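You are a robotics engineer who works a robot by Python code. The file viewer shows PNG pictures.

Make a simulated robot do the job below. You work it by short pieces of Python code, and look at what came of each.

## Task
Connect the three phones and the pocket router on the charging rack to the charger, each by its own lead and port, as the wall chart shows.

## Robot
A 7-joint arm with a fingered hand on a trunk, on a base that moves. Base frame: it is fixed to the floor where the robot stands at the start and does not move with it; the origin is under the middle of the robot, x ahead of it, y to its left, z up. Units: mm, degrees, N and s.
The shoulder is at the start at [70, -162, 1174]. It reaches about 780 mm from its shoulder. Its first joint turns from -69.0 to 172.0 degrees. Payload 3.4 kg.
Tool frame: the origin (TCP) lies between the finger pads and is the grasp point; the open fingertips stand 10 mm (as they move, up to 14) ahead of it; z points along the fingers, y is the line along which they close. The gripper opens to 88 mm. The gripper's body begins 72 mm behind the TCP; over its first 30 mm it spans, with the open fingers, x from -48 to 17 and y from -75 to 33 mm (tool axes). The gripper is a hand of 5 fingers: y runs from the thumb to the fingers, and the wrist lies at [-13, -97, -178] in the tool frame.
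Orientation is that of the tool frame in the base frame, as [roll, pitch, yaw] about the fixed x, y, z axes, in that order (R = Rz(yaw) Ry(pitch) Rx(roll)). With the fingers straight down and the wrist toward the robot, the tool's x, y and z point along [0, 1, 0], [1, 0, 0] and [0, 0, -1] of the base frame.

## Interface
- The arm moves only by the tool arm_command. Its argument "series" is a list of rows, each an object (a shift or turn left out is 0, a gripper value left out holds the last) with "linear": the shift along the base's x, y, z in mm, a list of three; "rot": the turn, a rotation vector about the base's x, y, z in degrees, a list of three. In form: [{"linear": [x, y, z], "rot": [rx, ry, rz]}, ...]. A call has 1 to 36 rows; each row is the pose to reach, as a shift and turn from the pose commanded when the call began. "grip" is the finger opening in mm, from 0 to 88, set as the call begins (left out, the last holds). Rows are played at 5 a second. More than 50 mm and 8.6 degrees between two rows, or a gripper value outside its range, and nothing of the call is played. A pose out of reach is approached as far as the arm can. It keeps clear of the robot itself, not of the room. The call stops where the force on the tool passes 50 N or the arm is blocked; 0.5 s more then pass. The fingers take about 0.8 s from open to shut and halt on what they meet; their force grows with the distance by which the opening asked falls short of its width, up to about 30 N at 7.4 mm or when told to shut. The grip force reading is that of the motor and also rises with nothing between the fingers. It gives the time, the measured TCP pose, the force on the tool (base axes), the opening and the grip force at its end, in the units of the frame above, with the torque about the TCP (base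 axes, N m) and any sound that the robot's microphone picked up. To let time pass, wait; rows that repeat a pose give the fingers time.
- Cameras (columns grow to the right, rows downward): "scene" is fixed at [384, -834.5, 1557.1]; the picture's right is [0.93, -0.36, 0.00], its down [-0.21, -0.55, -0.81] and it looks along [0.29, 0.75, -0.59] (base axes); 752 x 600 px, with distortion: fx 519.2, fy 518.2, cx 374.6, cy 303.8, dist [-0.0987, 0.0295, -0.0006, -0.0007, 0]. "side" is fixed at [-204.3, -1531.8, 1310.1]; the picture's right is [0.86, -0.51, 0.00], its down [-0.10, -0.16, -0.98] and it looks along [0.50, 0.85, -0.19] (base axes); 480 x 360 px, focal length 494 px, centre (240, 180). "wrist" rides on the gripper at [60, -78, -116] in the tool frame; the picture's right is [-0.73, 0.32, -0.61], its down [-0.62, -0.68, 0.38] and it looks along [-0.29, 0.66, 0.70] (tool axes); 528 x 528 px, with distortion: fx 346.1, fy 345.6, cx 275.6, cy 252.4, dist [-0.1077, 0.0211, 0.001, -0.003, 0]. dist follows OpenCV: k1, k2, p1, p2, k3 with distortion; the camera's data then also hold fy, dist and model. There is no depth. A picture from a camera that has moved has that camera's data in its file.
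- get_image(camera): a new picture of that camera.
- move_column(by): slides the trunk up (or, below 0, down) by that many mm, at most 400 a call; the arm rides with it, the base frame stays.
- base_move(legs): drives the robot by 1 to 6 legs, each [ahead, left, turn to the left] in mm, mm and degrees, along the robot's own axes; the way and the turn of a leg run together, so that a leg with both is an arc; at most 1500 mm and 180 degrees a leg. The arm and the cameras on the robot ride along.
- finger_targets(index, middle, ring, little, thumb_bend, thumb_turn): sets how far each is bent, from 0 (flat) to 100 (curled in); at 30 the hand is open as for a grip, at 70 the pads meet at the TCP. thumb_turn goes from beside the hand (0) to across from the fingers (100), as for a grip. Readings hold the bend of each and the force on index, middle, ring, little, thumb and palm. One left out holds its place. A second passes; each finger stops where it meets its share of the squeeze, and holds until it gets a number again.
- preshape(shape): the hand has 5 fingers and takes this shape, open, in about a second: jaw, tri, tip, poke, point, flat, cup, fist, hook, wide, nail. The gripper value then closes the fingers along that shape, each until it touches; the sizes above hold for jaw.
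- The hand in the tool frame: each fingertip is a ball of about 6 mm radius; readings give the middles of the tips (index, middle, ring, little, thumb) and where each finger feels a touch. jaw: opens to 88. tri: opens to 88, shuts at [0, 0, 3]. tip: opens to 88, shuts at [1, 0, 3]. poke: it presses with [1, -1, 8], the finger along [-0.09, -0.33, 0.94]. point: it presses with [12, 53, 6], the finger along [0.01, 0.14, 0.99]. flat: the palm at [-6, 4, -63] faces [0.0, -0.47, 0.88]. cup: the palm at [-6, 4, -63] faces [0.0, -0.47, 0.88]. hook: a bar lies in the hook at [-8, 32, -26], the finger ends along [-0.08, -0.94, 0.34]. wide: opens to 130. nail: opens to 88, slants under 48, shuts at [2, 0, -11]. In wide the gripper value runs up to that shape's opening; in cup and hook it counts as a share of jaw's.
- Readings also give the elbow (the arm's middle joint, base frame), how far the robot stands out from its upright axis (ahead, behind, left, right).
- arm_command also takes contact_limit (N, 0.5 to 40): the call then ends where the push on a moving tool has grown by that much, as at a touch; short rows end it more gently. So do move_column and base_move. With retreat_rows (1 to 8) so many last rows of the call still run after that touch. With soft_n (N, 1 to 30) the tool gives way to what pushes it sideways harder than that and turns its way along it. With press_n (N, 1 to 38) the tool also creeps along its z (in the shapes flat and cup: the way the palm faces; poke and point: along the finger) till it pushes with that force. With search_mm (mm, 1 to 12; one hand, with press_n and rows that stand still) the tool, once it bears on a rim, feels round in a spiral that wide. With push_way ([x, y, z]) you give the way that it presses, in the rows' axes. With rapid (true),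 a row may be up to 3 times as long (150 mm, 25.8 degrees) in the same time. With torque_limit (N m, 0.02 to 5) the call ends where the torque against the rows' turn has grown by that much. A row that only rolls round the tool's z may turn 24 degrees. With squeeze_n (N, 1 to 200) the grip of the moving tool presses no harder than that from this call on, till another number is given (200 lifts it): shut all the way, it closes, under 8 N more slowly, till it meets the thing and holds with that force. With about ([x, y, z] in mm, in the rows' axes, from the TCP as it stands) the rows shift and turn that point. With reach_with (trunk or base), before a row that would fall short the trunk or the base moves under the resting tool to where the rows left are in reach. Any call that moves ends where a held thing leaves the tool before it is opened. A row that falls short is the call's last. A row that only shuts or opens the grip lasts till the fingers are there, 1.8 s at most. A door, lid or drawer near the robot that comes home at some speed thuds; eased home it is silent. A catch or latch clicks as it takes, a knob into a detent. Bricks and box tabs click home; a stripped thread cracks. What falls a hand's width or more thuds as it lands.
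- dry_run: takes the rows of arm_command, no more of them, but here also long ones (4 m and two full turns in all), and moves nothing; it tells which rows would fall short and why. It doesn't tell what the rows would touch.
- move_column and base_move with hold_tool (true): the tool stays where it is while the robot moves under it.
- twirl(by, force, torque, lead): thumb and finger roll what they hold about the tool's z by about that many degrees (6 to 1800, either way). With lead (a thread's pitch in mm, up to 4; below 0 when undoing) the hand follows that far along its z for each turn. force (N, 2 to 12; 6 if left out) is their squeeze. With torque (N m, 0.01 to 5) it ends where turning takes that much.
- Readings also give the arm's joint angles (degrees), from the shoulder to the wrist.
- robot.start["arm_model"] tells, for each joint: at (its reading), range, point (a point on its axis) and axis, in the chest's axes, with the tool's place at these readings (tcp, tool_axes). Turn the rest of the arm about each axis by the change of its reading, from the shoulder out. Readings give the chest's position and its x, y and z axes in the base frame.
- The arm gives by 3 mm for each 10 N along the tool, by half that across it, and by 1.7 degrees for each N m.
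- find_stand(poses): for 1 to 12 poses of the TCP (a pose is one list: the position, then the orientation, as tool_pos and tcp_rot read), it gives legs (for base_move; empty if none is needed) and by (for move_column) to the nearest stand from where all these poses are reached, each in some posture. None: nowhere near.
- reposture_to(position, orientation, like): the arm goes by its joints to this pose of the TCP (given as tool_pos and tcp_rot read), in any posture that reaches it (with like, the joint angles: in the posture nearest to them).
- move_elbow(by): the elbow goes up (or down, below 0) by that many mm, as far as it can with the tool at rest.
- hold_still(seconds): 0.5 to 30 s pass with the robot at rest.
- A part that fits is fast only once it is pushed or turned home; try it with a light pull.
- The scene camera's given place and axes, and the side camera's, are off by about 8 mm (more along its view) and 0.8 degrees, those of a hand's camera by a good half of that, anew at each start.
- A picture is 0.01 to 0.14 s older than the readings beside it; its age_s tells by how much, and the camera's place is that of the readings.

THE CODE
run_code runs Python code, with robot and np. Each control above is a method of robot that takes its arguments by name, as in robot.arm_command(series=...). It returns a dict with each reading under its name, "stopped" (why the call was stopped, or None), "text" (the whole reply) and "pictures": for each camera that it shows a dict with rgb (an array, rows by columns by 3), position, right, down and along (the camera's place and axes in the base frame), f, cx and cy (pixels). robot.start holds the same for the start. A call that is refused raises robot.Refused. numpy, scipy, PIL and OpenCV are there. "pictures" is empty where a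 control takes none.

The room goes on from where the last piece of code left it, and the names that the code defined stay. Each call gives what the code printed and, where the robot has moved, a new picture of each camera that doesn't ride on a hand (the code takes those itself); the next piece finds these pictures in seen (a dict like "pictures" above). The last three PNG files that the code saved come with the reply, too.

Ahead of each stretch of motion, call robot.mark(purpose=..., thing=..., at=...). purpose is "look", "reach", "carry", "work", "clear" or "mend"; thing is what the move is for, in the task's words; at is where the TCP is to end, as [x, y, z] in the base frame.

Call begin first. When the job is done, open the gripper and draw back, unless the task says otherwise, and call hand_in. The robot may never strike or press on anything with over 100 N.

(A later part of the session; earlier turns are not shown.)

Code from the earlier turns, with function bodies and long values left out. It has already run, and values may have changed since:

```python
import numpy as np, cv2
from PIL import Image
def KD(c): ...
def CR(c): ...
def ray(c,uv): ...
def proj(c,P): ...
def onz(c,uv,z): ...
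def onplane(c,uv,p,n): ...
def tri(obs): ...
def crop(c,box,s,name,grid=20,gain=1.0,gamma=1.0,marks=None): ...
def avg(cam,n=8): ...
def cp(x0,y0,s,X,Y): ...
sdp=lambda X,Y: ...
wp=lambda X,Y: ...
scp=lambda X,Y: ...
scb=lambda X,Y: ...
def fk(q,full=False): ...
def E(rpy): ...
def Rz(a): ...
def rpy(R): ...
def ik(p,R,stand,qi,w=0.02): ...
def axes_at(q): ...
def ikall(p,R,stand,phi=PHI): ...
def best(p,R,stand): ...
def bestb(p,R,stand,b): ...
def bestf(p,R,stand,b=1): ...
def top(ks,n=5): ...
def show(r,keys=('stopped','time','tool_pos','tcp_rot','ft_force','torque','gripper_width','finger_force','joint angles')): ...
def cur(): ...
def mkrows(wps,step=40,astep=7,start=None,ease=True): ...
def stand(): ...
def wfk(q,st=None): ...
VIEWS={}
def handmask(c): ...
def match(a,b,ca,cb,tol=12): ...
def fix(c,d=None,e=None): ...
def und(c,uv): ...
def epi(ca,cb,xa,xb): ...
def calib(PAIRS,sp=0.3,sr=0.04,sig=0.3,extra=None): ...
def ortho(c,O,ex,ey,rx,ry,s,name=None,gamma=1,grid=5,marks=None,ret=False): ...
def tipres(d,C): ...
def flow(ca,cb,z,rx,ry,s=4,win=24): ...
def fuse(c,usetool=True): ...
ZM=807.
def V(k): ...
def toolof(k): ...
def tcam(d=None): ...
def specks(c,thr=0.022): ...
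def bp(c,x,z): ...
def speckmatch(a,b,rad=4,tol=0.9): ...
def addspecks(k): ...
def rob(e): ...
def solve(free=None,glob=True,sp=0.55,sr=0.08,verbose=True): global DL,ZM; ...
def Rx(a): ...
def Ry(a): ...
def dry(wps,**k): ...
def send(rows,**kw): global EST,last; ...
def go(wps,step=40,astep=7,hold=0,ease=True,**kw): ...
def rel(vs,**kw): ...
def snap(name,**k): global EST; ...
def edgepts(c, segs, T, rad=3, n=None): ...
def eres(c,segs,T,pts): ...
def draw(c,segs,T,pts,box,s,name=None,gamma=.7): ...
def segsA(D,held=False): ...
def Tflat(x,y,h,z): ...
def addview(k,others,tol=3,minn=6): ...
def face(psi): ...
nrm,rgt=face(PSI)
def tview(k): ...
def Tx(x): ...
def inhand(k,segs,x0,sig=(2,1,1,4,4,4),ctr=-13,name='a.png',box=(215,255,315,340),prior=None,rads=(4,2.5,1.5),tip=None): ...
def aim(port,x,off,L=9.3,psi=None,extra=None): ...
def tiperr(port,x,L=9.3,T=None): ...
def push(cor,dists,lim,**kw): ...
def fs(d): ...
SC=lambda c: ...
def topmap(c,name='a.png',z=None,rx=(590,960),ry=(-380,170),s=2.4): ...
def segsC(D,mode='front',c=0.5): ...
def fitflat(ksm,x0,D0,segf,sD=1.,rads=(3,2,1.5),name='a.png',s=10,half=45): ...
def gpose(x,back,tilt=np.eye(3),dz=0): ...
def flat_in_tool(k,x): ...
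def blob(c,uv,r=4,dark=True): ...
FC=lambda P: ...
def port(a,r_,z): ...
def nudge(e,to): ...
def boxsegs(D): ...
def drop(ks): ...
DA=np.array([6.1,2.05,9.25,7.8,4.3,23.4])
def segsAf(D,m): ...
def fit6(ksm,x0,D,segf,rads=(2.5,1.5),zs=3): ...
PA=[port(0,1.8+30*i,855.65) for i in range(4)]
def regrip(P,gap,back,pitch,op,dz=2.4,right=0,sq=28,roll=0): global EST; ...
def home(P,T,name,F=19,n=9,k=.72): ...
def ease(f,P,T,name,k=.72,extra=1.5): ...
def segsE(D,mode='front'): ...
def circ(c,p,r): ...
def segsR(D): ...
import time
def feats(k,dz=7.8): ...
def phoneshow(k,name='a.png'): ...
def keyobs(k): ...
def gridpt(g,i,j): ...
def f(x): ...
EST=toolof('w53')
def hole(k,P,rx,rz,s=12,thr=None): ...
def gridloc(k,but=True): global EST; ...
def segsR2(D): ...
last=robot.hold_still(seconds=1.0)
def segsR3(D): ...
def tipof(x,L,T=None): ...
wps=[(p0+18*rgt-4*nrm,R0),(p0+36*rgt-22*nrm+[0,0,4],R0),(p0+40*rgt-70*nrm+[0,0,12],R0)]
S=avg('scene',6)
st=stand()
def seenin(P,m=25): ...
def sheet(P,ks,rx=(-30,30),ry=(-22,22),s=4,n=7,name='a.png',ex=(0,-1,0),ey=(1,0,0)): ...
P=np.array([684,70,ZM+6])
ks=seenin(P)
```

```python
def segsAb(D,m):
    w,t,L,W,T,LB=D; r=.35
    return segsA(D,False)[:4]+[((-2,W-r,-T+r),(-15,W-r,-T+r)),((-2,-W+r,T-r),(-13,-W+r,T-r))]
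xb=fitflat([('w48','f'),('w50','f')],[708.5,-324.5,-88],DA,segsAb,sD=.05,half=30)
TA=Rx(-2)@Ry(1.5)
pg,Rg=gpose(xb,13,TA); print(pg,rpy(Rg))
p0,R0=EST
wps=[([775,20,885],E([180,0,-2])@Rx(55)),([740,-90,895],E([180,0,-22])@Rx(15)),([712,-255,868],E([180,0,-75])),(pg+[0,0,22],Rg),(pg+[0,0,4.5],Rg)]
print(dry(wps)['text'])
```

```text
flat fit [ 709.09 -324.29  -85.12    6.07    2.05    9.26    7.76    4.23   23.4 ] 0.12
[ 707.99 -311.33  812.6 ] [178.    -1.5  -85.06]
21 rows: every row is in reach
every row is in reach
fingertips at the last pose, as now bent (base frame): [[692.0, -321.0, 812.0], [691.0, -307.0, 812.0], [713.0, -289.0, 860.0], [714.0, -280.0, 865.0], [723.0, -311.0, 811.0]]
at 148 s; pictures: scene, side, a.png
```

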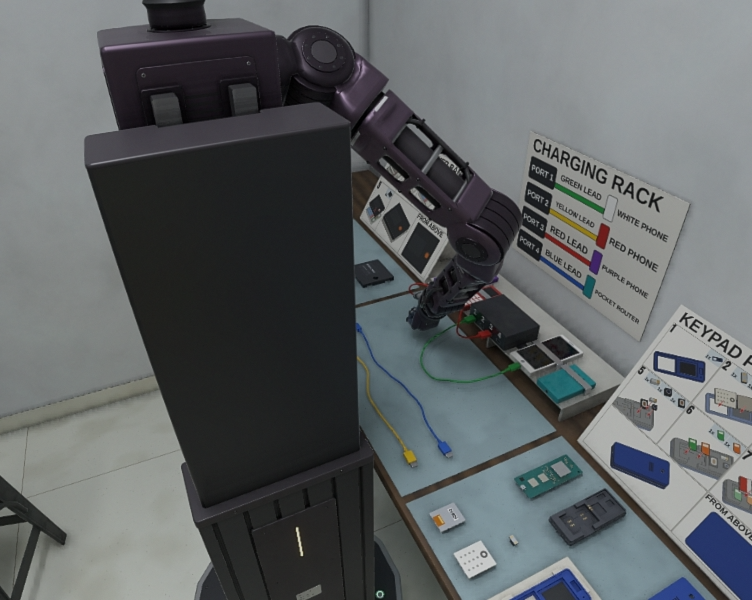

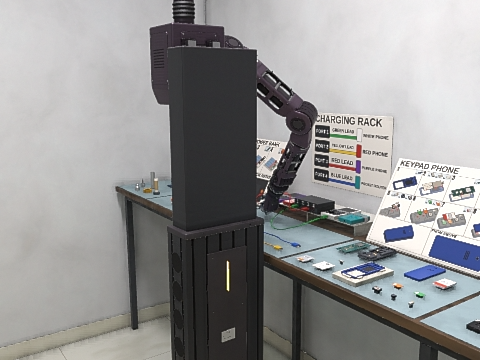

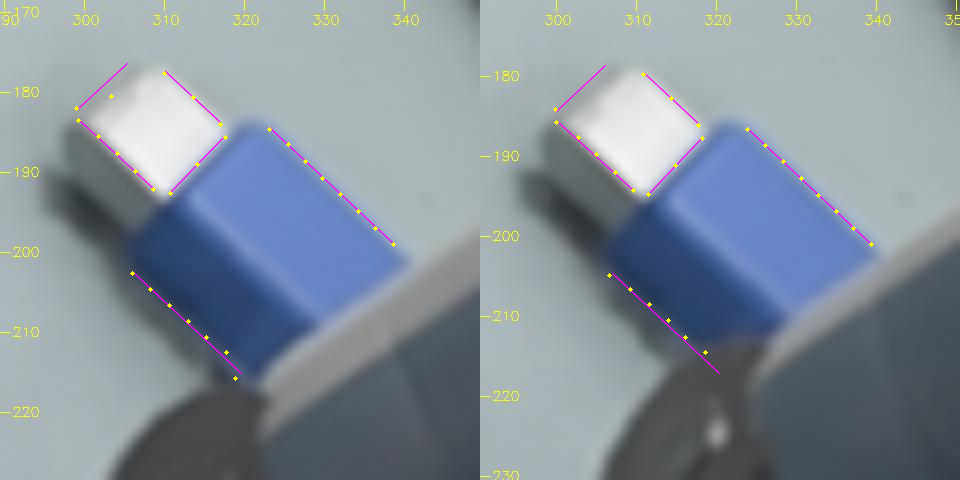

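```python
robot.mark(purpose='reach',thing='blue lead, charger plug',at=[float(v) for v in pg])
go(wps,hold=1,grip=27)
time.sleep(.3); snap('w66')
xb=fitflat([('w66','f')],xb[:3],DA,segsAf,sD=.05)
pg,Rg=gpose(xb,13,TA); print(pg,rpy(Rg),'now',EST[0],rpy(EST[1])); print(flat_in_tool('w66',xb),last['fingertips'])
S=avg('scene',6); crop(S,(360,240,540,400),7,'c.png',gamma=.6)
```

```text
stopped: None | time: 152.3 | tool_pos: [707.9, -312.6, 813.2] | tcp_rot: [177.8, -1.5, -85.3] | ft_force: [0.4, 0.1, -0.4] | torque: [-0.02, 0.01, 0.02] | gripper_width: 26.4 | finger_force: 0.1 | joint angles: [-56.2, 24.4, 12.2, 66.5, -86.8, 61.3, 19.2]
speck links {'w8': 6, 'w16': 7, 'w17': 8, 'w32': 6, 'w37': 7, 'w38': 7, 'w45': 21, 'w46': 19, 'w47': 24, 'w48': 23, 'w49': 24, 'w50': 25}
w66 [-1.71 -0.73 -0.22  0.1  -0.03  0.08] +- [0.06 0.05 0.06] tool [ 708.9  -310.86  814.25] [177.8   -1.45 -85.14]
flat fit [ 709.35 -324.1   -86.11    6.01    2.07    9.18    7.86    4.34   23.4 ] 0.19
[ 708.47 -311.13  812.6 ] [178.    -1.5  -86.06] now [ 708.9  -310.86  814.25] [177.8   -1.45 -85.14]
[13.06  0.4   7.16  2.18 -1.48  0.91] [[7.1, 19.0, 3.6], [-6.8, 18.6, 3.6], [-21.4, -5.6, -46.2], [-29.8, -7.0, -52.7], [0.6, -19.9, 3.6]]
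at 152 s; pictures: scene, side, a.png, c.png
```

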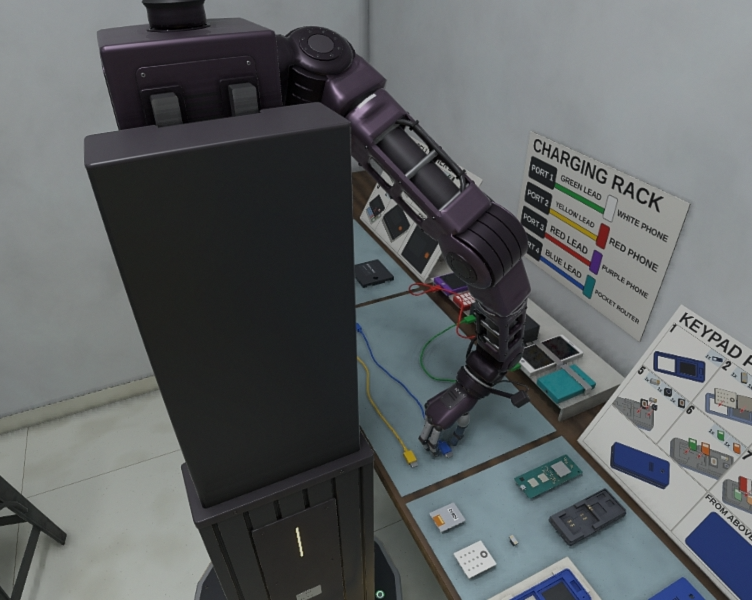

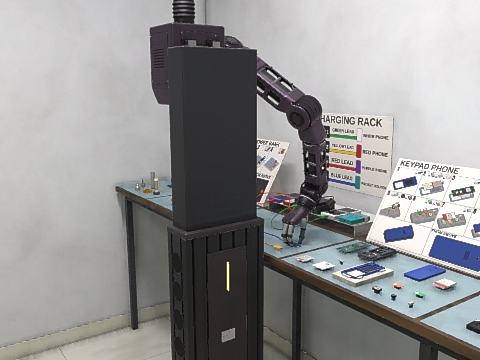

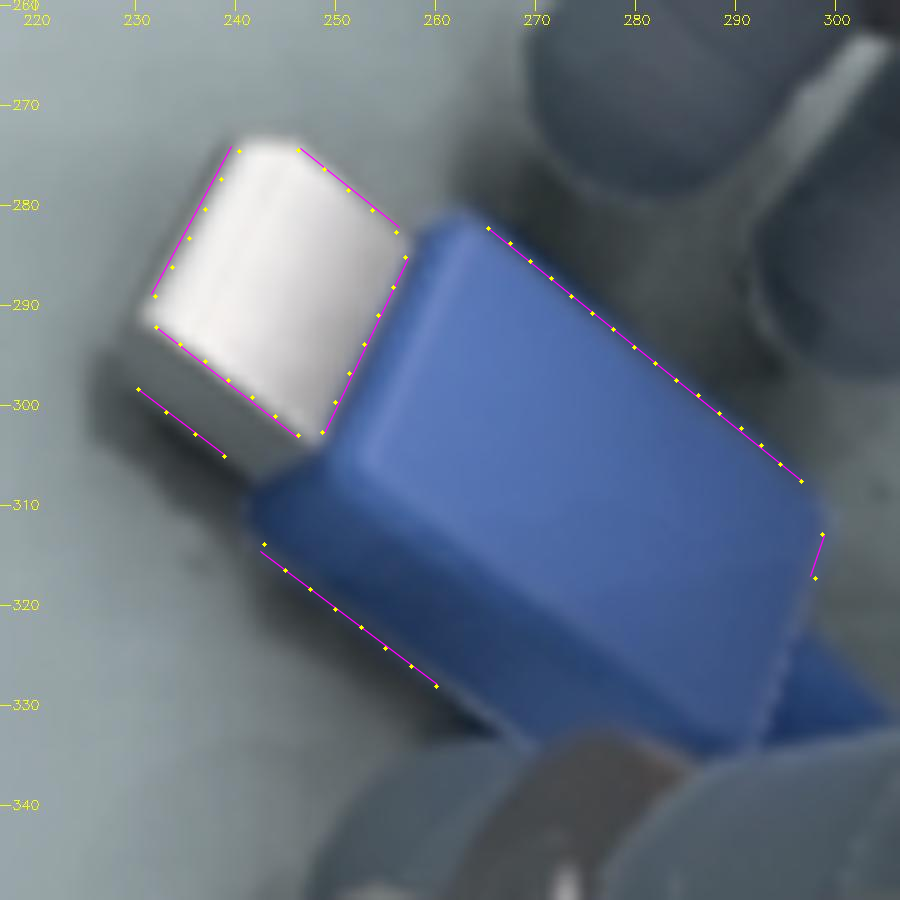

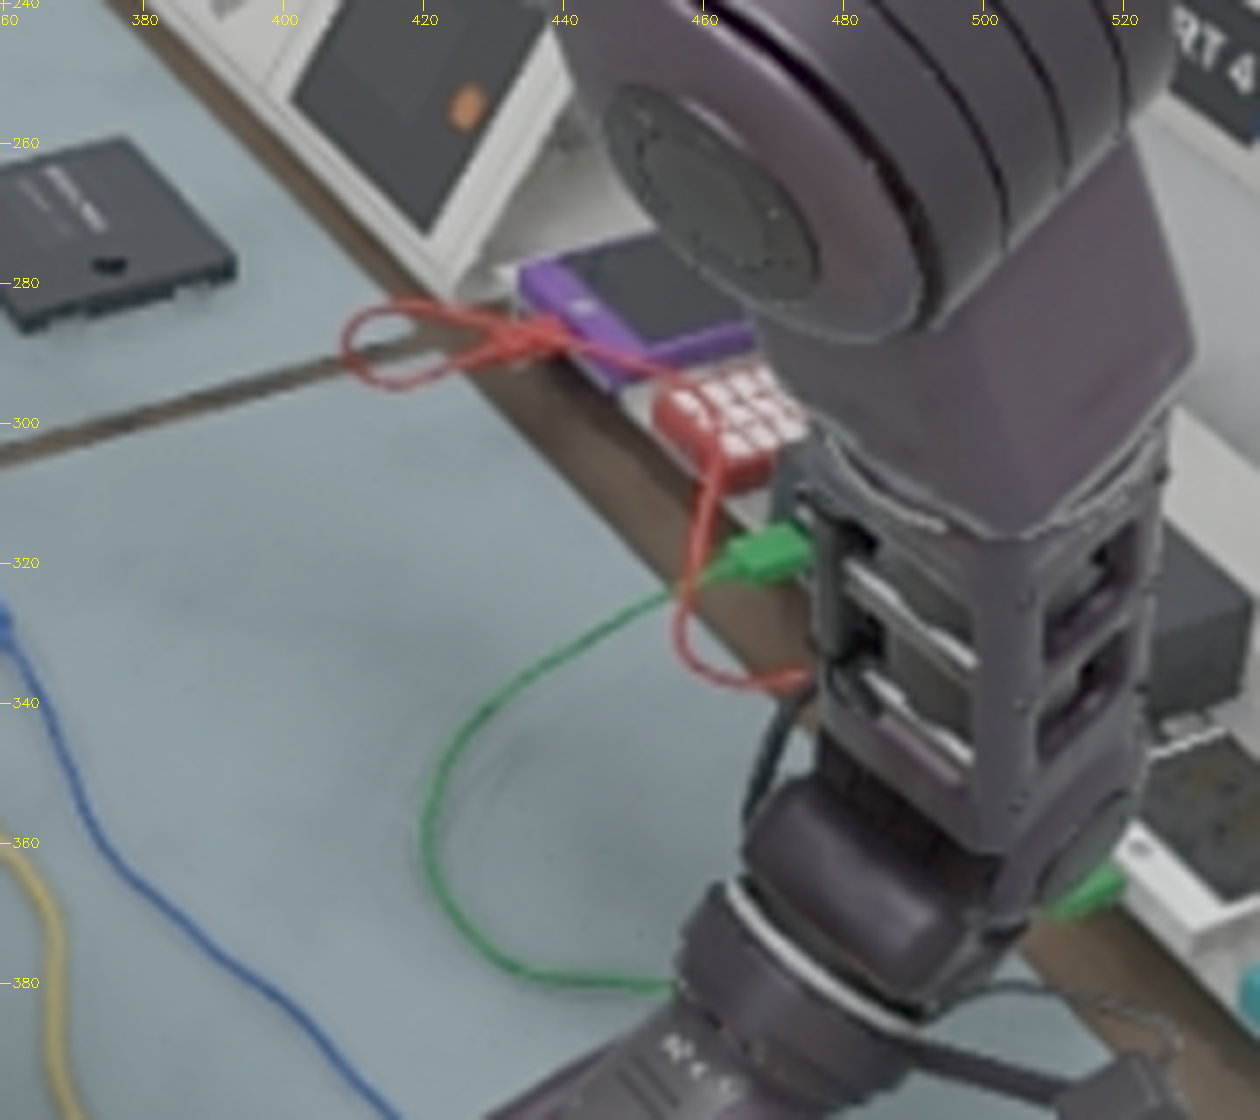

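```python
d=(pg-EST[0]); d[:2]*=.75
rows=[{'linear':[float(v) for v in d],'rot':[0,0,-.7]}]*5
send(rows,grip=0,squeeze_n=16,press_n=4)
print(last['fingertips'],last['finger forces'],last.get('touch'))
time.sleep(.4); snap('w67')
pri=flat_in_tool('w67',xb); print(pri)
xh=inhand('w67',segsA(DA,True),pri)
```

```text
stopped: None | time: 153.8 | tool_pos: [706.8, -312.7, 811.8] | tcp_rot: [177.9, -1.5, -85.6] | ft_force: [1.2, 0.9, 1.1] | torque: [-0.02, 0.01, -0.01] | gripper_width: 10.7 | finger_force: 15.9 | joint angles: [-55.9, 24.3, 12.3, 65.9, -86.6, 61.2, 19.1]
    mean force : [0.39, -0.15, 1.98]
    touch : [[6.9, 7.6, 3.6], [-6.8, 8.3, 3.1], None, None, [-0.2, -7.4, 3.7]]
[[6.9, 11.3, 3.2], [-6.3, 11.1, 2.9], [-20.5, -6.0, -51.2], [-30.0, -7.1, -55.6], [-0.3, -11.9, 1.4]] [7.7, 7.3, 0.0, 0.1, 16.3, 0.0] [[6.9, 7.6, 3.6], [-6.8, 8.3, 3.1], None, None, [-0.2, -7.4, 3.7]]
speck links {'w8': 6, 'w16': 7, 'w17': 6, 'w32': 7, 'w37': 7, 'w38': 7, 'w45': 21, 'w46': 19, 'w47': 23, 'w48': 23, 'w49': 24, 'w50': 25, 'w66': 85}
w67 [0.68 0.33 0.54 0.02 0.04 0.04] +- [0.05 0.04 0.05] tool [ 708.46 -311.06  812.73] [177.87  -1.44 -85.57]
[12.93 -0.09  5.61  2.11 -1.46  0.49]
w67 in hand [13.63  0.42  5.61  4.89  0.1  -0.92] +- [0.28 0.45 0.64 0.71 1.09 0.75] res 0.27 centre [0.63 0.63 5.63] tip [22.93  0.27  5.59]
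at 154 s; pictures: scene, side, a.png
```

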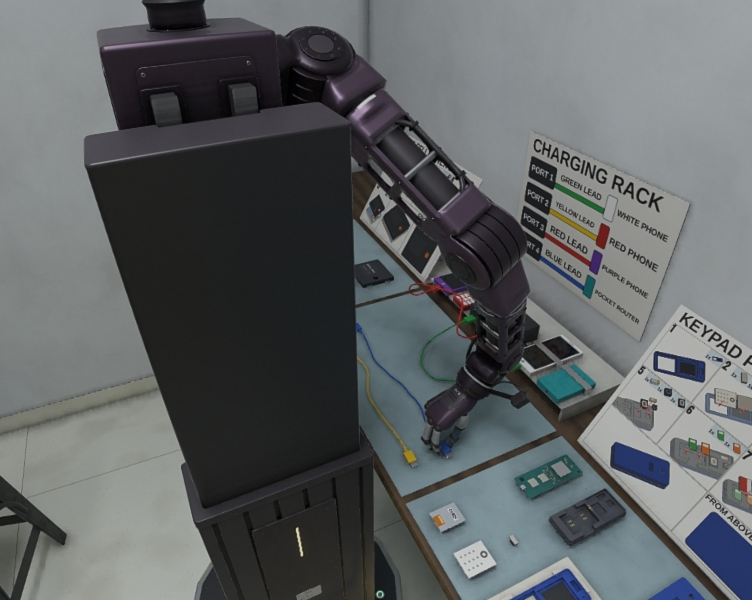

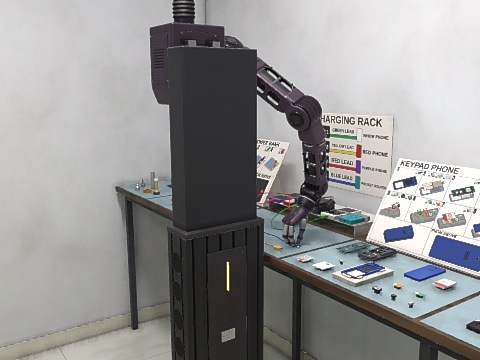

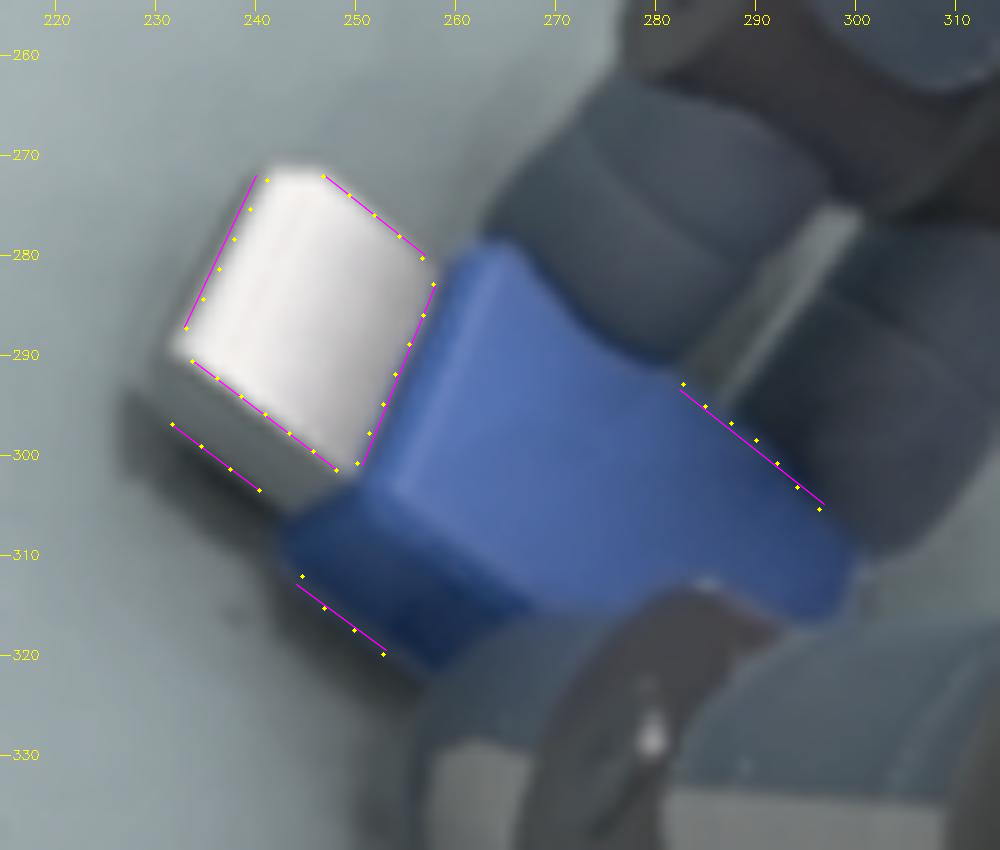

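```python
pt,Rt=aim(PA[3],xh,12); print(pt,rpy(Rt))
p0,R0=EST
wps=[(p0+[0,2,28],R0),([760,-240,876],E([180,0,-45])),(pt-38*nrm+6*rgt+[0,0,9],Rt),(pt+[0,0,1],Rt)]
d=dry(wps)
if 'every row is in reach' in d['text']:
    robot.mark(purpose='carry',thing='blue lead, charger plug to port 4',at=[float(v) for v in pt+12*nrm])
    go(wps,step=35,hold=1)
    print(last['fingertips'],last['finger forces'],last.get('touch'))
    time.sleep(.3); snap('w68')
    xh=inhand('w68',segsA(DA,True),xh); e=tiperr(PA[3],xh)
    crop(V('w68'),(0,0,528,528),2,'b.png',gamma=.7)
```

```text
[ 884.71 -139.76  861.2 ] [175.11   0.02   2.77]
16 rows: every row is in reach
stopped: None | time: 157.5 | tool_pos: [882.9, -140.6, 860.9] | tcp_rot: [175.5, -0.1, 2.4] | ft_force: [0.1, 0.6, -0.4] | torque: [-0.02, 0.03, 0.0] | gripper_width: 10.6 | finger_force: 15.5 | joint angles: [-26.0, 64.7, -31.5, 73.7, -108.9, 70.6, -1.0]
    touch : [[7.2, 7.7, 3.4], [-6.8, 8.4, 3.4], None, None, [0.6, -8.4, 2.1]]
[[6.9, 11.3, 3.2], [-6.3, 11.1, 2.9], [-20.1, -5.0, -54.8], [-31.4, -5.1, -59.2], [-0.3, -11.9, 1.4]] [7.6, 7.6, 0.1, 0.1, 15.3, 0.0] [[7.2, 7.7, 3.4], [-6.8, 8.4, 3.4], None, None, [0.6, -8.4, 2.1]]
speck links {'w15': 7, 'w32': 6, 'w39': 7, 'w40': 7, 'w41': 7, 'w42': 6, 'w44': 7, 'w67': 6}
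w68 [ 0.69  0.39  0.19 -0.03  0.09  0.07] +- [0.1  0.16 0.23] tool [ 884.2  -139.26  862.25] [175.41   0.05   2.5 ]
w68 in hand [13.81  0.45  5.72  4.04 -2.6   0.54] +- [0.26 0.43 0.6  0.78 1.24 0.86] res 0.2 centre [0.82 0.33 5.13] tip [23.1   0.54  6.14]
tip: ahead -12.32 right -0.14 up 0.50 plug rpy vs port [-0.56 -2.6   1.94]
at 158 s; pictures: scene, side, a.png, b.png
```

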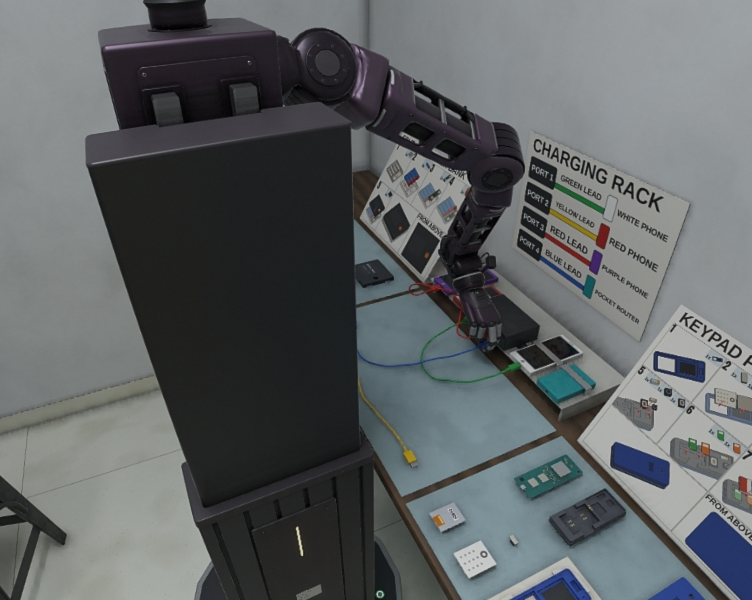

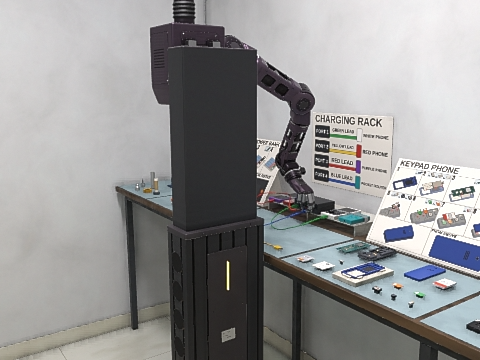

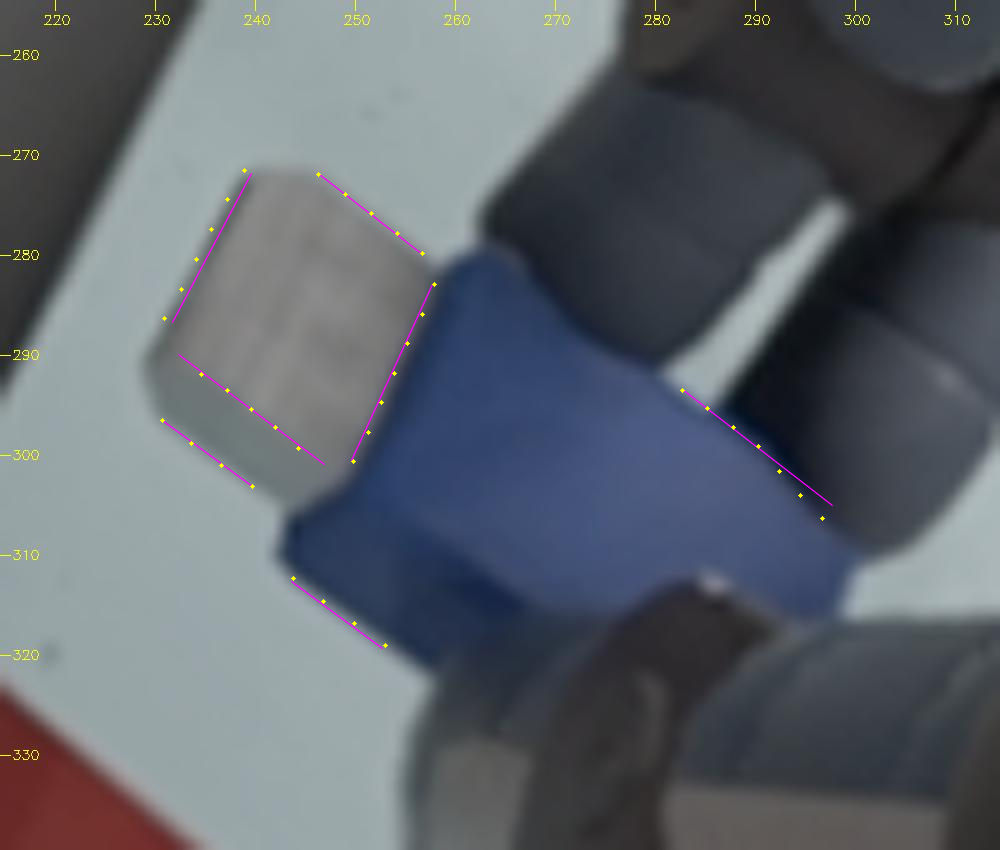

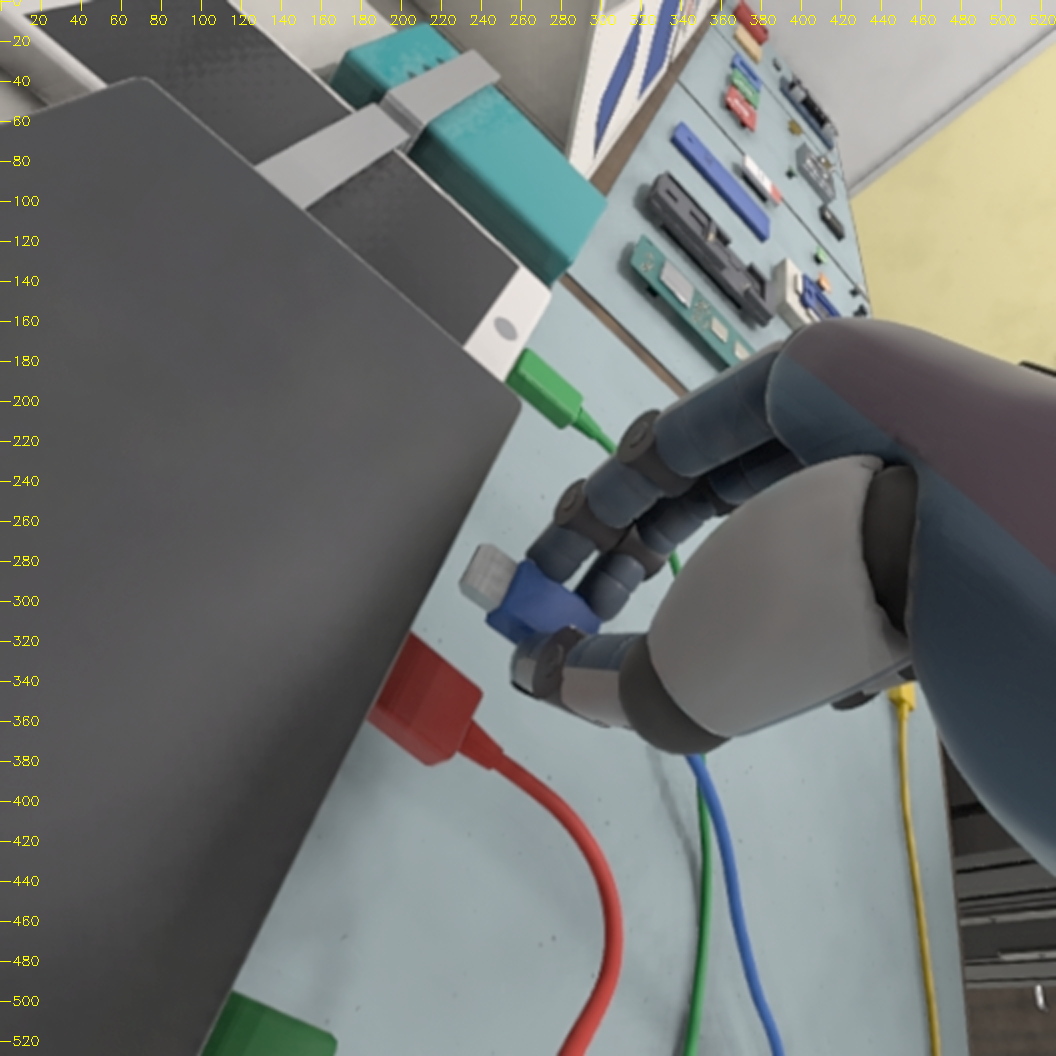

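```python
xh=inhand('w68',segsA(DA,True),xh,prior=[13.8,.2,5.4,4,-1.5,0.2],sig=(2,.3,1,4,2,2),name=None)
pt,Rt=aim(PA[3],xh,2.2); print(pt-EST[0],rpy(Rt))
go([(pt,Rt)],step=4,astep=1.5,hold=1)
time.sleep(.3); snap('w69')
x=inhand('w69',segsA(DA,True),xh,sig=(2,.3,1,4,2,2)); e=tiperr(PA[3],x); tiperr(PA[3],xh)
ims=[ortho(V(k),PA[2]+[0,0,4.3],rgt,nrm,(-15,45),(-40,4),12,gamma=.7) for k in ('w68','w69')]; Image.fromarray(np.hstack(ims)).save('b.png')
```

```text
w68 in hand [13.94  0.24  5.42  4.21 -2.53  0.55] +- [0.19 0.28 0.4  0.72 1.04 0.72] res 0.21 centre [0.95 0.11 4.84] tip [23.23  0.33  5.83]
[ 9.78 -0.57 -1.83] [175.76  -2.49   4.43]
stopped: None | time: 158.7 | tool_pos: [894.2, -141.5, 859.5] | tcp_rot: [175.8, -2.7, 4.7] | ft_force: [0.0, 1.0, 0.2] | torque: [0.02, 0.02, -0.04] | gripper_width: 10.6 | finger_force: 15.5 | joint angles: [-25.8, 64.5, -32.6, 73.6, -112.6, 69.4, 0.9]
    touch : [[7.4, 7.8, 3.0], [-6.5, 8.3, 2.9], None, None, [0.5, -8.5, 1.4]]
speck links {'w8': 8, 'w15': 7, 'w32': 10, 'w37': 6, 'w39': 6, 'w40': 6, 'w41': 8, 'w42': 8, 'w66': 6, 'w67': 7, 'w68': 15}
w69 [ 0.29 -0.28 -0.03  0.05  0.02  0.01] +- [0.11 0.16 0.26] tool [ 894.32 -140.49  859.65] [175.83  -2.66   4.74]
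w69 in hand [13.51  0.49  5.64  5.09 -2.89  1.14] +- [0.21 0.29 0.42 0.83 1.1  0.75] res 0.18 centre [0.53 0.23 4.98] tip [22.8   0.67  6.1 ]
tip: ahead -2.30 right 0.92 up -0.97 plug rpy vs port [ 0.97 -0.13  0.3 ]
tip: ahead -1.89 right 0.55 up -0.70 plug rpy vs port [ 0.07  0.17 -0.31]
at 159 s; pictures: scene, side, a.png, b.png
```

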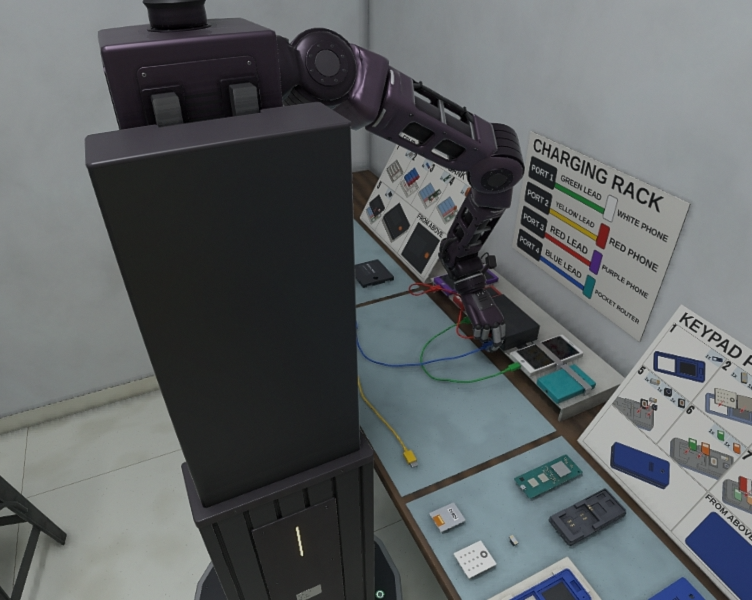

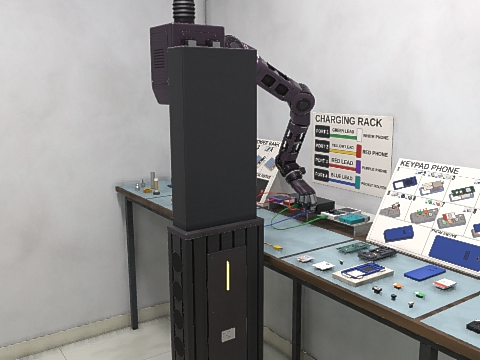

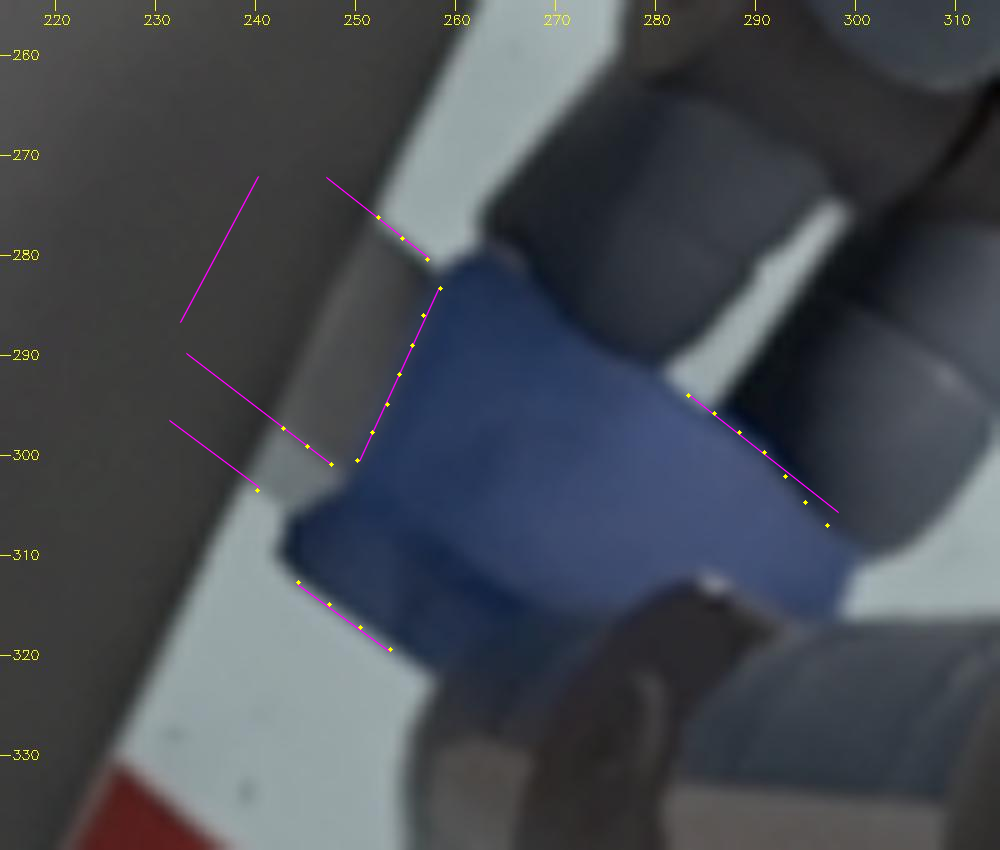

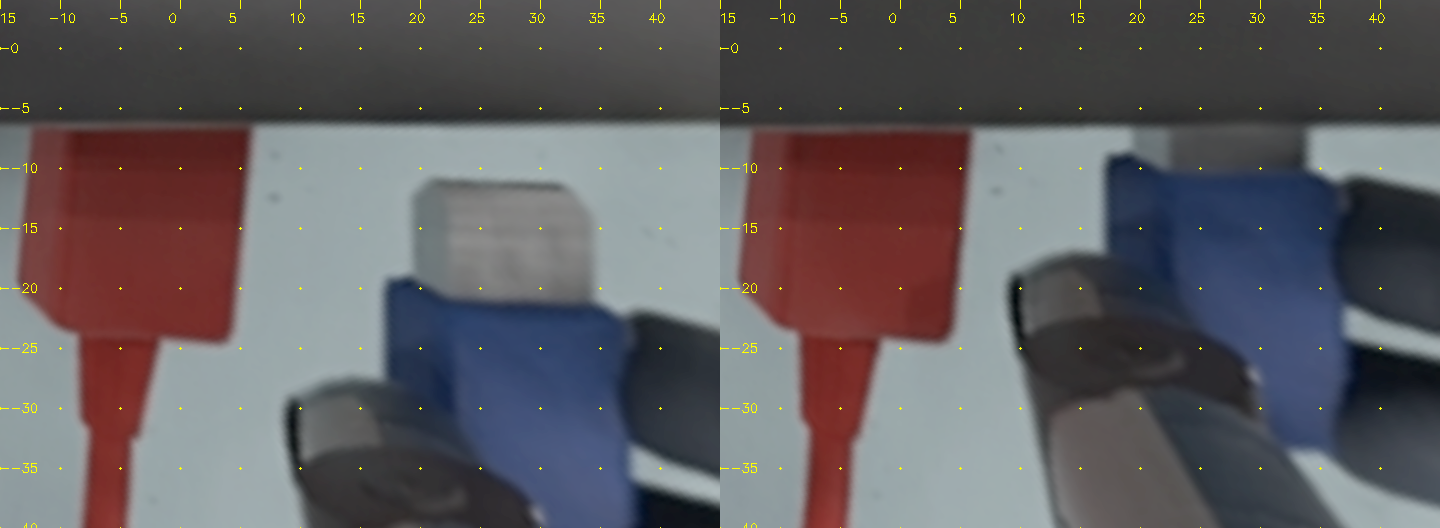

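```python
xh=(x+xh)/2
robot.mark(purpose='work',thing='blue lead, charger plug into port 4',at=[float(v) for v in pt+11*nrm])
rel([.5*nrm-.6*rgt+[0,0,.8],1.1*nrm-.6*rgt+[0,0,.8]])
snap('w70'); e=tiperr(PA[3],xh)
if abs(e[1])<.55 and abs(e[2])<.5:
    rel([d*nrm-.5*e[1]*rgt-[0,0,.5*e[2]] for d in (1.2,2.4,3.8,5.2,6.5,6.5)])
    print(last['fingertips'],last['finger forces'],last.get('touch'))
    time.sleep(.2); snap('w71'); e=tiperr(PA[3],xh)
    ims=[ortho(V(k),PA[2]+[0,0,4.3],rgt,nrm,(-15,45),(-40,4),12,gamma=.7) for k in ('w70','w71')]; Image.fromarray(np.hstack(ims)).save('b.png')
```

```text
stopped: None | time: 159.4 | tool_pos: [894.4, -140.6, 860.2] | tcp_rot: [175.8, -2.7, 4.7] | ft_force: [-0.3, 0.5, -0.4] | torque: [-0.01, 0.01, 0.0] | gripper_width: 10.5 | finger_force: 15.8 | joint angles: [-25.8, 64.7, -32.5, 74.0, -112.6, 69.6, 1.1]
    touch : [[7.6, 7.9, 3.3], [-6.8, 7.6, 2.8], None, None, [0.5, -8.9, 2.1]]
speck links {'w8': 6, 'w15': 7, 'w32': 7, 'w41': 6, 'w42': 6, 'w68': 14, 'w69': 18}
w70 [-0.35  0.2   0.45 -0.02 -0.01  0.04] +- [0.12 0.17 0.26] tool [ 894.05 -139.32  860.72] [175.8   -2.72   4.75]
tip: ahead -2.28 right -0.45 up 0.26 plug rpy vs port [ 0.49  0.08 -0.01]
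stopped: None | time: 160.7 | tool_pos: [899.4, -141.2, 859.8] | tcp_rot: [175.8, -2.7, 4.7] | ft_force: [-3.6, -0.4, 1.5] | torque: [-0.02, 0.0, -0.03] | gripper_width: 10.4 | finger_force: 16.3 | joint angles: [-25.4, 64.6, -32.5, 72.1, -111.9, 69.3, -0.9]
    touch : [[7.4, 6.7, 3.6], [-6.8, 8.5, 3.1], None, None, [-1.0, -8.4, 1.5]]
[[8.5, 10.7, 3.6], [-7.6, 11.7, 3.8], [-20.9, -3.9, -54.4], [-31.0, -4.2, -58.8], [-1.3, -11.5, 2.6]] [7.8, 8.4, 0.1, 0.0, 16.1, 0.0] [[7.4, 6.7, 3.6], [-6.8, 8.5, 3.1], None, None, [-1.0, -8.4, 1.5]]
speck links {'w8': 8, 'w15': 6, 'w32': 10, 'w37': 6, 'w39': 8, 'w40': 7, 'w41': 9, 'w42': 8, 'w67': 6, 'w68': 13, 'w69': 18, 'w70': 18}
w71 [ 0.58  0.9   0.09 -0.08 -0.   -0.02] +- [0.1  0.14 0.24] tool [ 899.77 -139.66  860.73] [175.68  -2.63   4.75]
tip: ahead 3.40 right 0.27 up 0.23 plug rpy vs port [ 0.37 -0.01 -0.01]
at 161 s; pictures: scene, side, b.png
```

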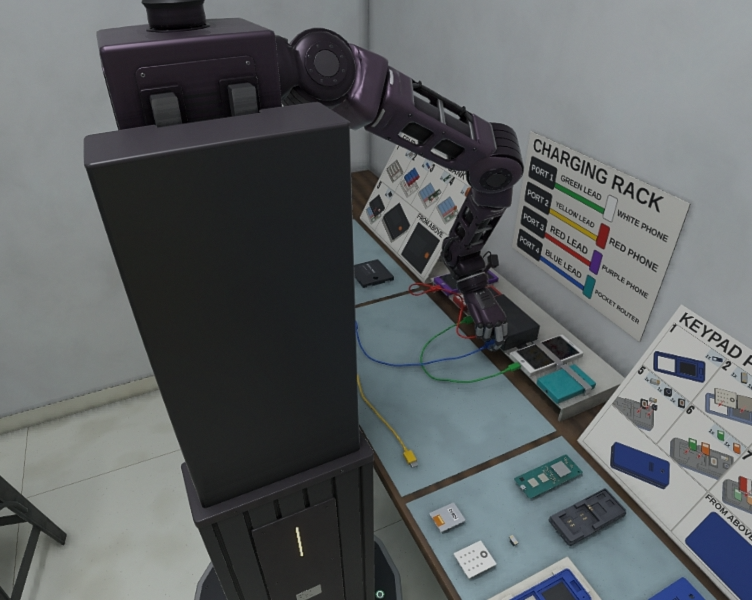

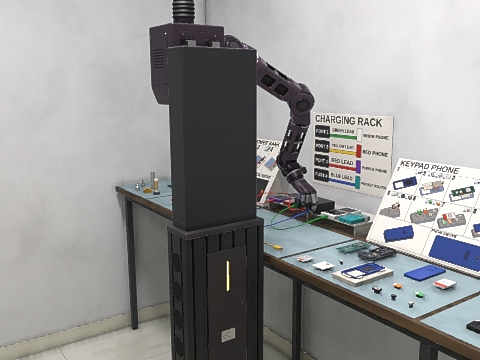

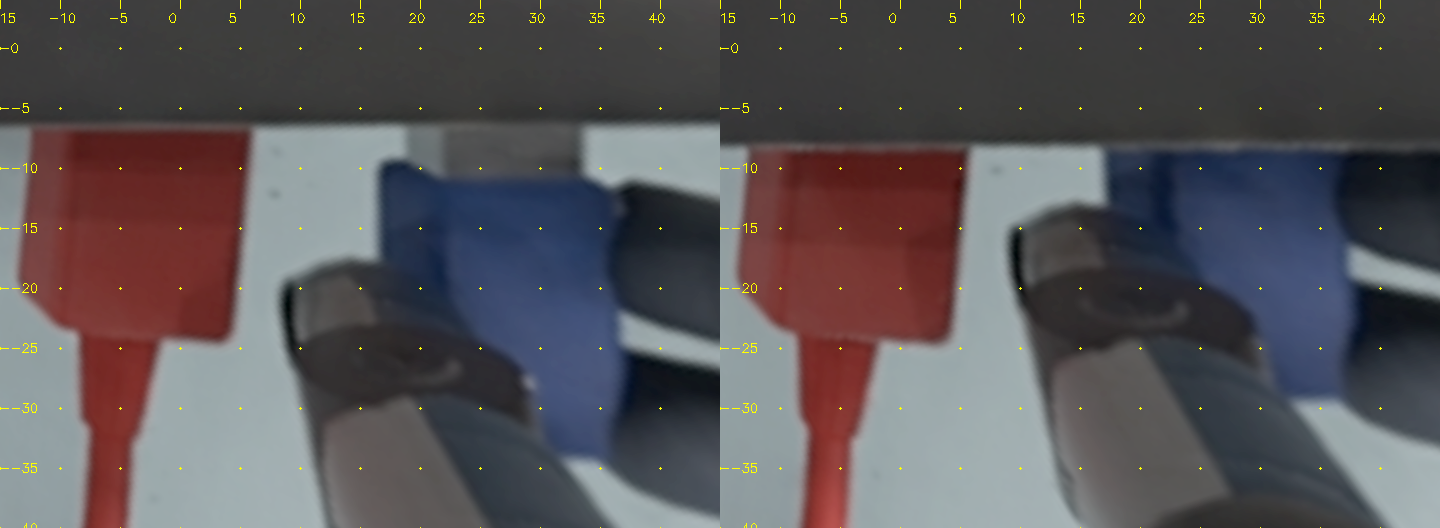

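```python
rel([d*nrm for d in (1.3,2.6,3.8,3.8)])
print(last['fingertips'],last['finger forces'],last.get('touch'))
time.sleep(.2); snap('w72'); e=tiperr(PA[3],xh)
ims=[ortho(V(k),PA[2]+[0,0,4.3],rgt,nrm,(-15,50),(-40,4),12,gamma=.7) for k in ('w71','w72')]; Image.fromarray(np.hstack(ims)).save('b.png')
```

```text
stopped: None | time: 161.7 | tool_pos: [903.2, -140.9, 860.8] | tcp_rot: [175.7, -2.4, 4.7] | ft_force: [-8.4, -1.3, 1.4] | torque: [0.0, 0.03, 0.02] | gripper_width: 10.4 | finger_force: 16.1 | joint angles: [-25.2, 64.5, -32.5, 71.2, -111.6, 69.3, -1.8]
    touch : [[6.7, 6.7, 3.2], [-7.9, 8.4, 2.9], None, None, [-1.9, -7.7, 2.1]]
[[7.1, 11.0, 3.0], [-7.6, 11.7, 3.8], [-20.9, -3.9, -54.4], [-31.0, -4.2, -58.8], [-2.6, -11.9, 1.9]] [7.9, 8.6, 0.0, 0.0, 15.5, 0.0] [[6.7, 6.7, 3.2], [-7.9, 8.4, 2.9], None, None, [-1.9, -7.7, 2.1]]
speck links {'w8': 9, 'w15': 7, 'w32': 10, 'w39': 6, 'w40': 6, 'w41': 9, 'w42': 7, 'w66': 7, 'w67': 8, 'w68': 12, 'w69': 20, 'w70': 18, 'w71': 22}
w72 [-0.48 -0.71  0.18  0.04  0.01 -0.  ] +- [0.09 0.13 0.24] tool [ 901.85 -140.31  860.74] [175.75  -2.48   4.72]
tip: ahead 5.42 right 1.06 up 0.17 plug rpy vs port [ 0.44 -0.16  0.02]
at 162 s; pictures: scene, side, b.png
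```

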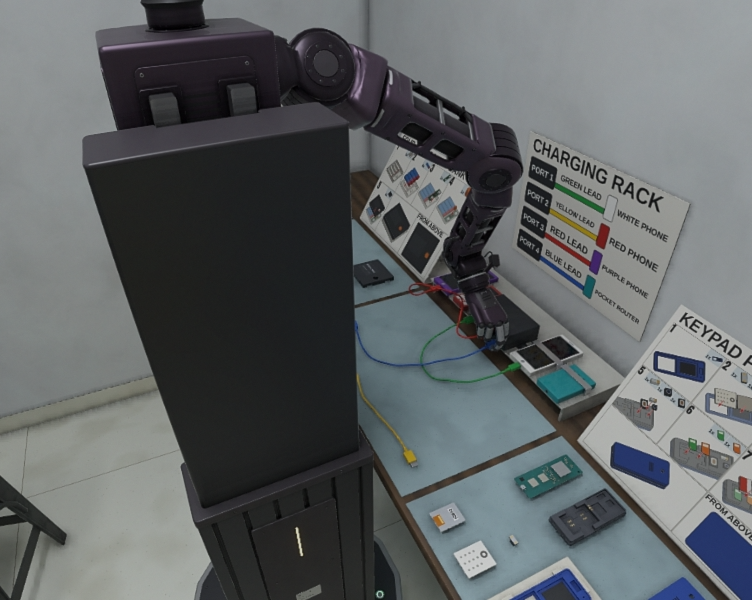

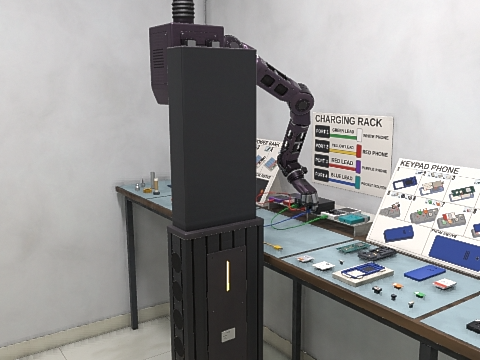

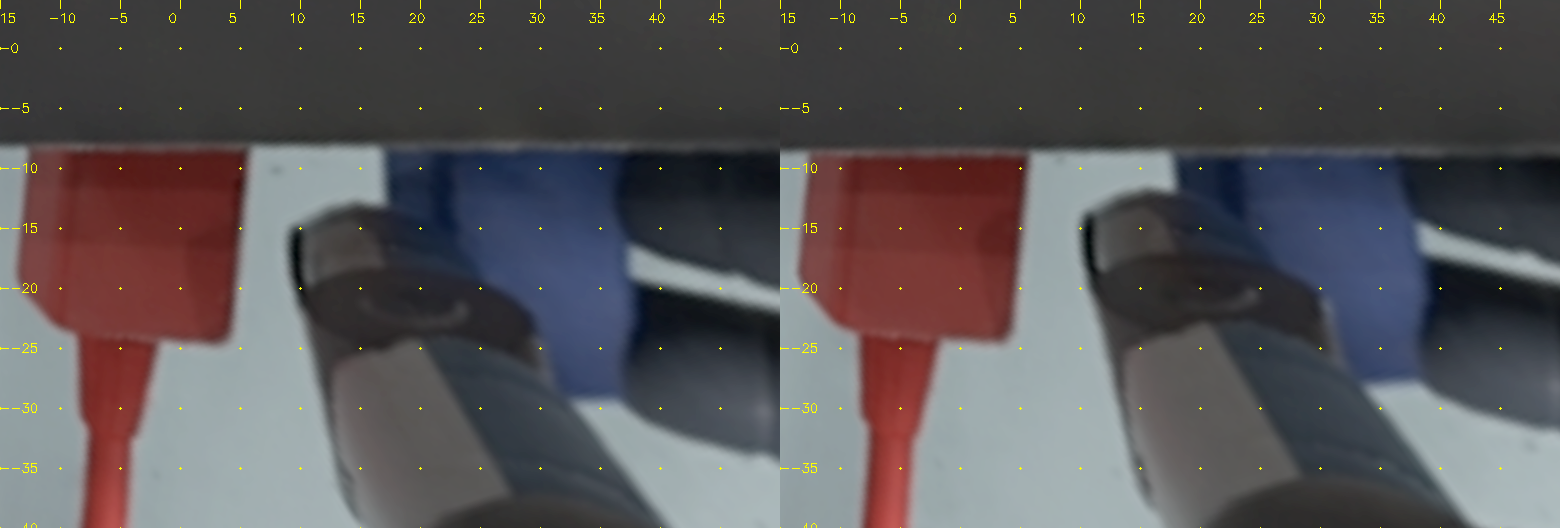

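```python
regrip(PA[3],4.4,14.6,12,20.5,right=.4)
time.sleep(.5)
print(last['fingertips'],last['finger forces'],last.get('touch'))
snap('w73'); print(FC(EST[0]))
ims=[ortho(V(k),PA[2]+[0,0,4.3],rgt,nrm,(-15,50),(-40,4),12,gamma=.7) for k in ('w72','w73')]; Image.fromarray(np.hstack(ims)).save('b.png')
```

```text
stopped: None | time: 164.8 | tool_pos: [900.2, -140.7, 857.7] | tcp_rot: [-179.8, -12.4, 3.5] | ft_force: [0.4, -1.6, 0.7] | torque: [0.01, 0.01, 0.06] | gripper_width: 22.3 | finger_force: 0.0 | joint angles: [-28.7, 65.2, -33.5, 79.2, -121.9, 65.2, 16.6]
    touch : [None, None, None, None, [-0.2, -25.0, -2.0]]
stopped: None | time: 165.8 | tool_pos: [900.3, -140.1, 858.6] | tcp_rot: [-179.7, -12.4, 3.5] | ft_force: [2.1, 1.8, 0.0] | torque: [0.0, -0.02, 0.05] | gripper_width: 12.5 | finger_force: 28.1 | joint angles: [-28.6, 65.3, -33.4, 79.3, -122.0, 65.3, 16.7]
    mean force : [-0.23, -0.17, 0.53]
    touch : [[6.2, 9.5, 3.2], [-8.0, 8.8, 3.2], None, None, [-1.0, -6.9, 2.0]]
[[5.7, 12.0, 3.1], [-8.1, 12.5, 2.1], [-20.8, -6.8, -48.8], [-29.8, -7.1, -52.3], [-0.3, -11.5, 2.3]] [10.8, 10.0, 0.0, 0.0, 23.0, 0.1] [[6.2, 9.5, 3.2], [-8.0, 8.8, 3.2], None, None, [-1.0, -6.9, 2.0]]
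speck links {'w8': 8, 'w15': 11, 'w19': 6, 'w32': 7, 'w37': 8, 'w38': 7, 'w39': 6, 'w41': 6, 'w42': 7, 'w66': 6, 'w67': 6, 'w68': 13, 'w69': 18, 'w70': 15, 'w71': 19, 'w72': 19}
w73 [ 0.67 -1.77 -0.22 -0.1  -0.04 -0.01] +- [0.09 0.14 0.19] tool [ 895.49 -141.19  857.69] [-179.95  -11.97    3.36]
[-24.25  92.8  857.69]
at 167 s; pictures: scene, side, b.png
```

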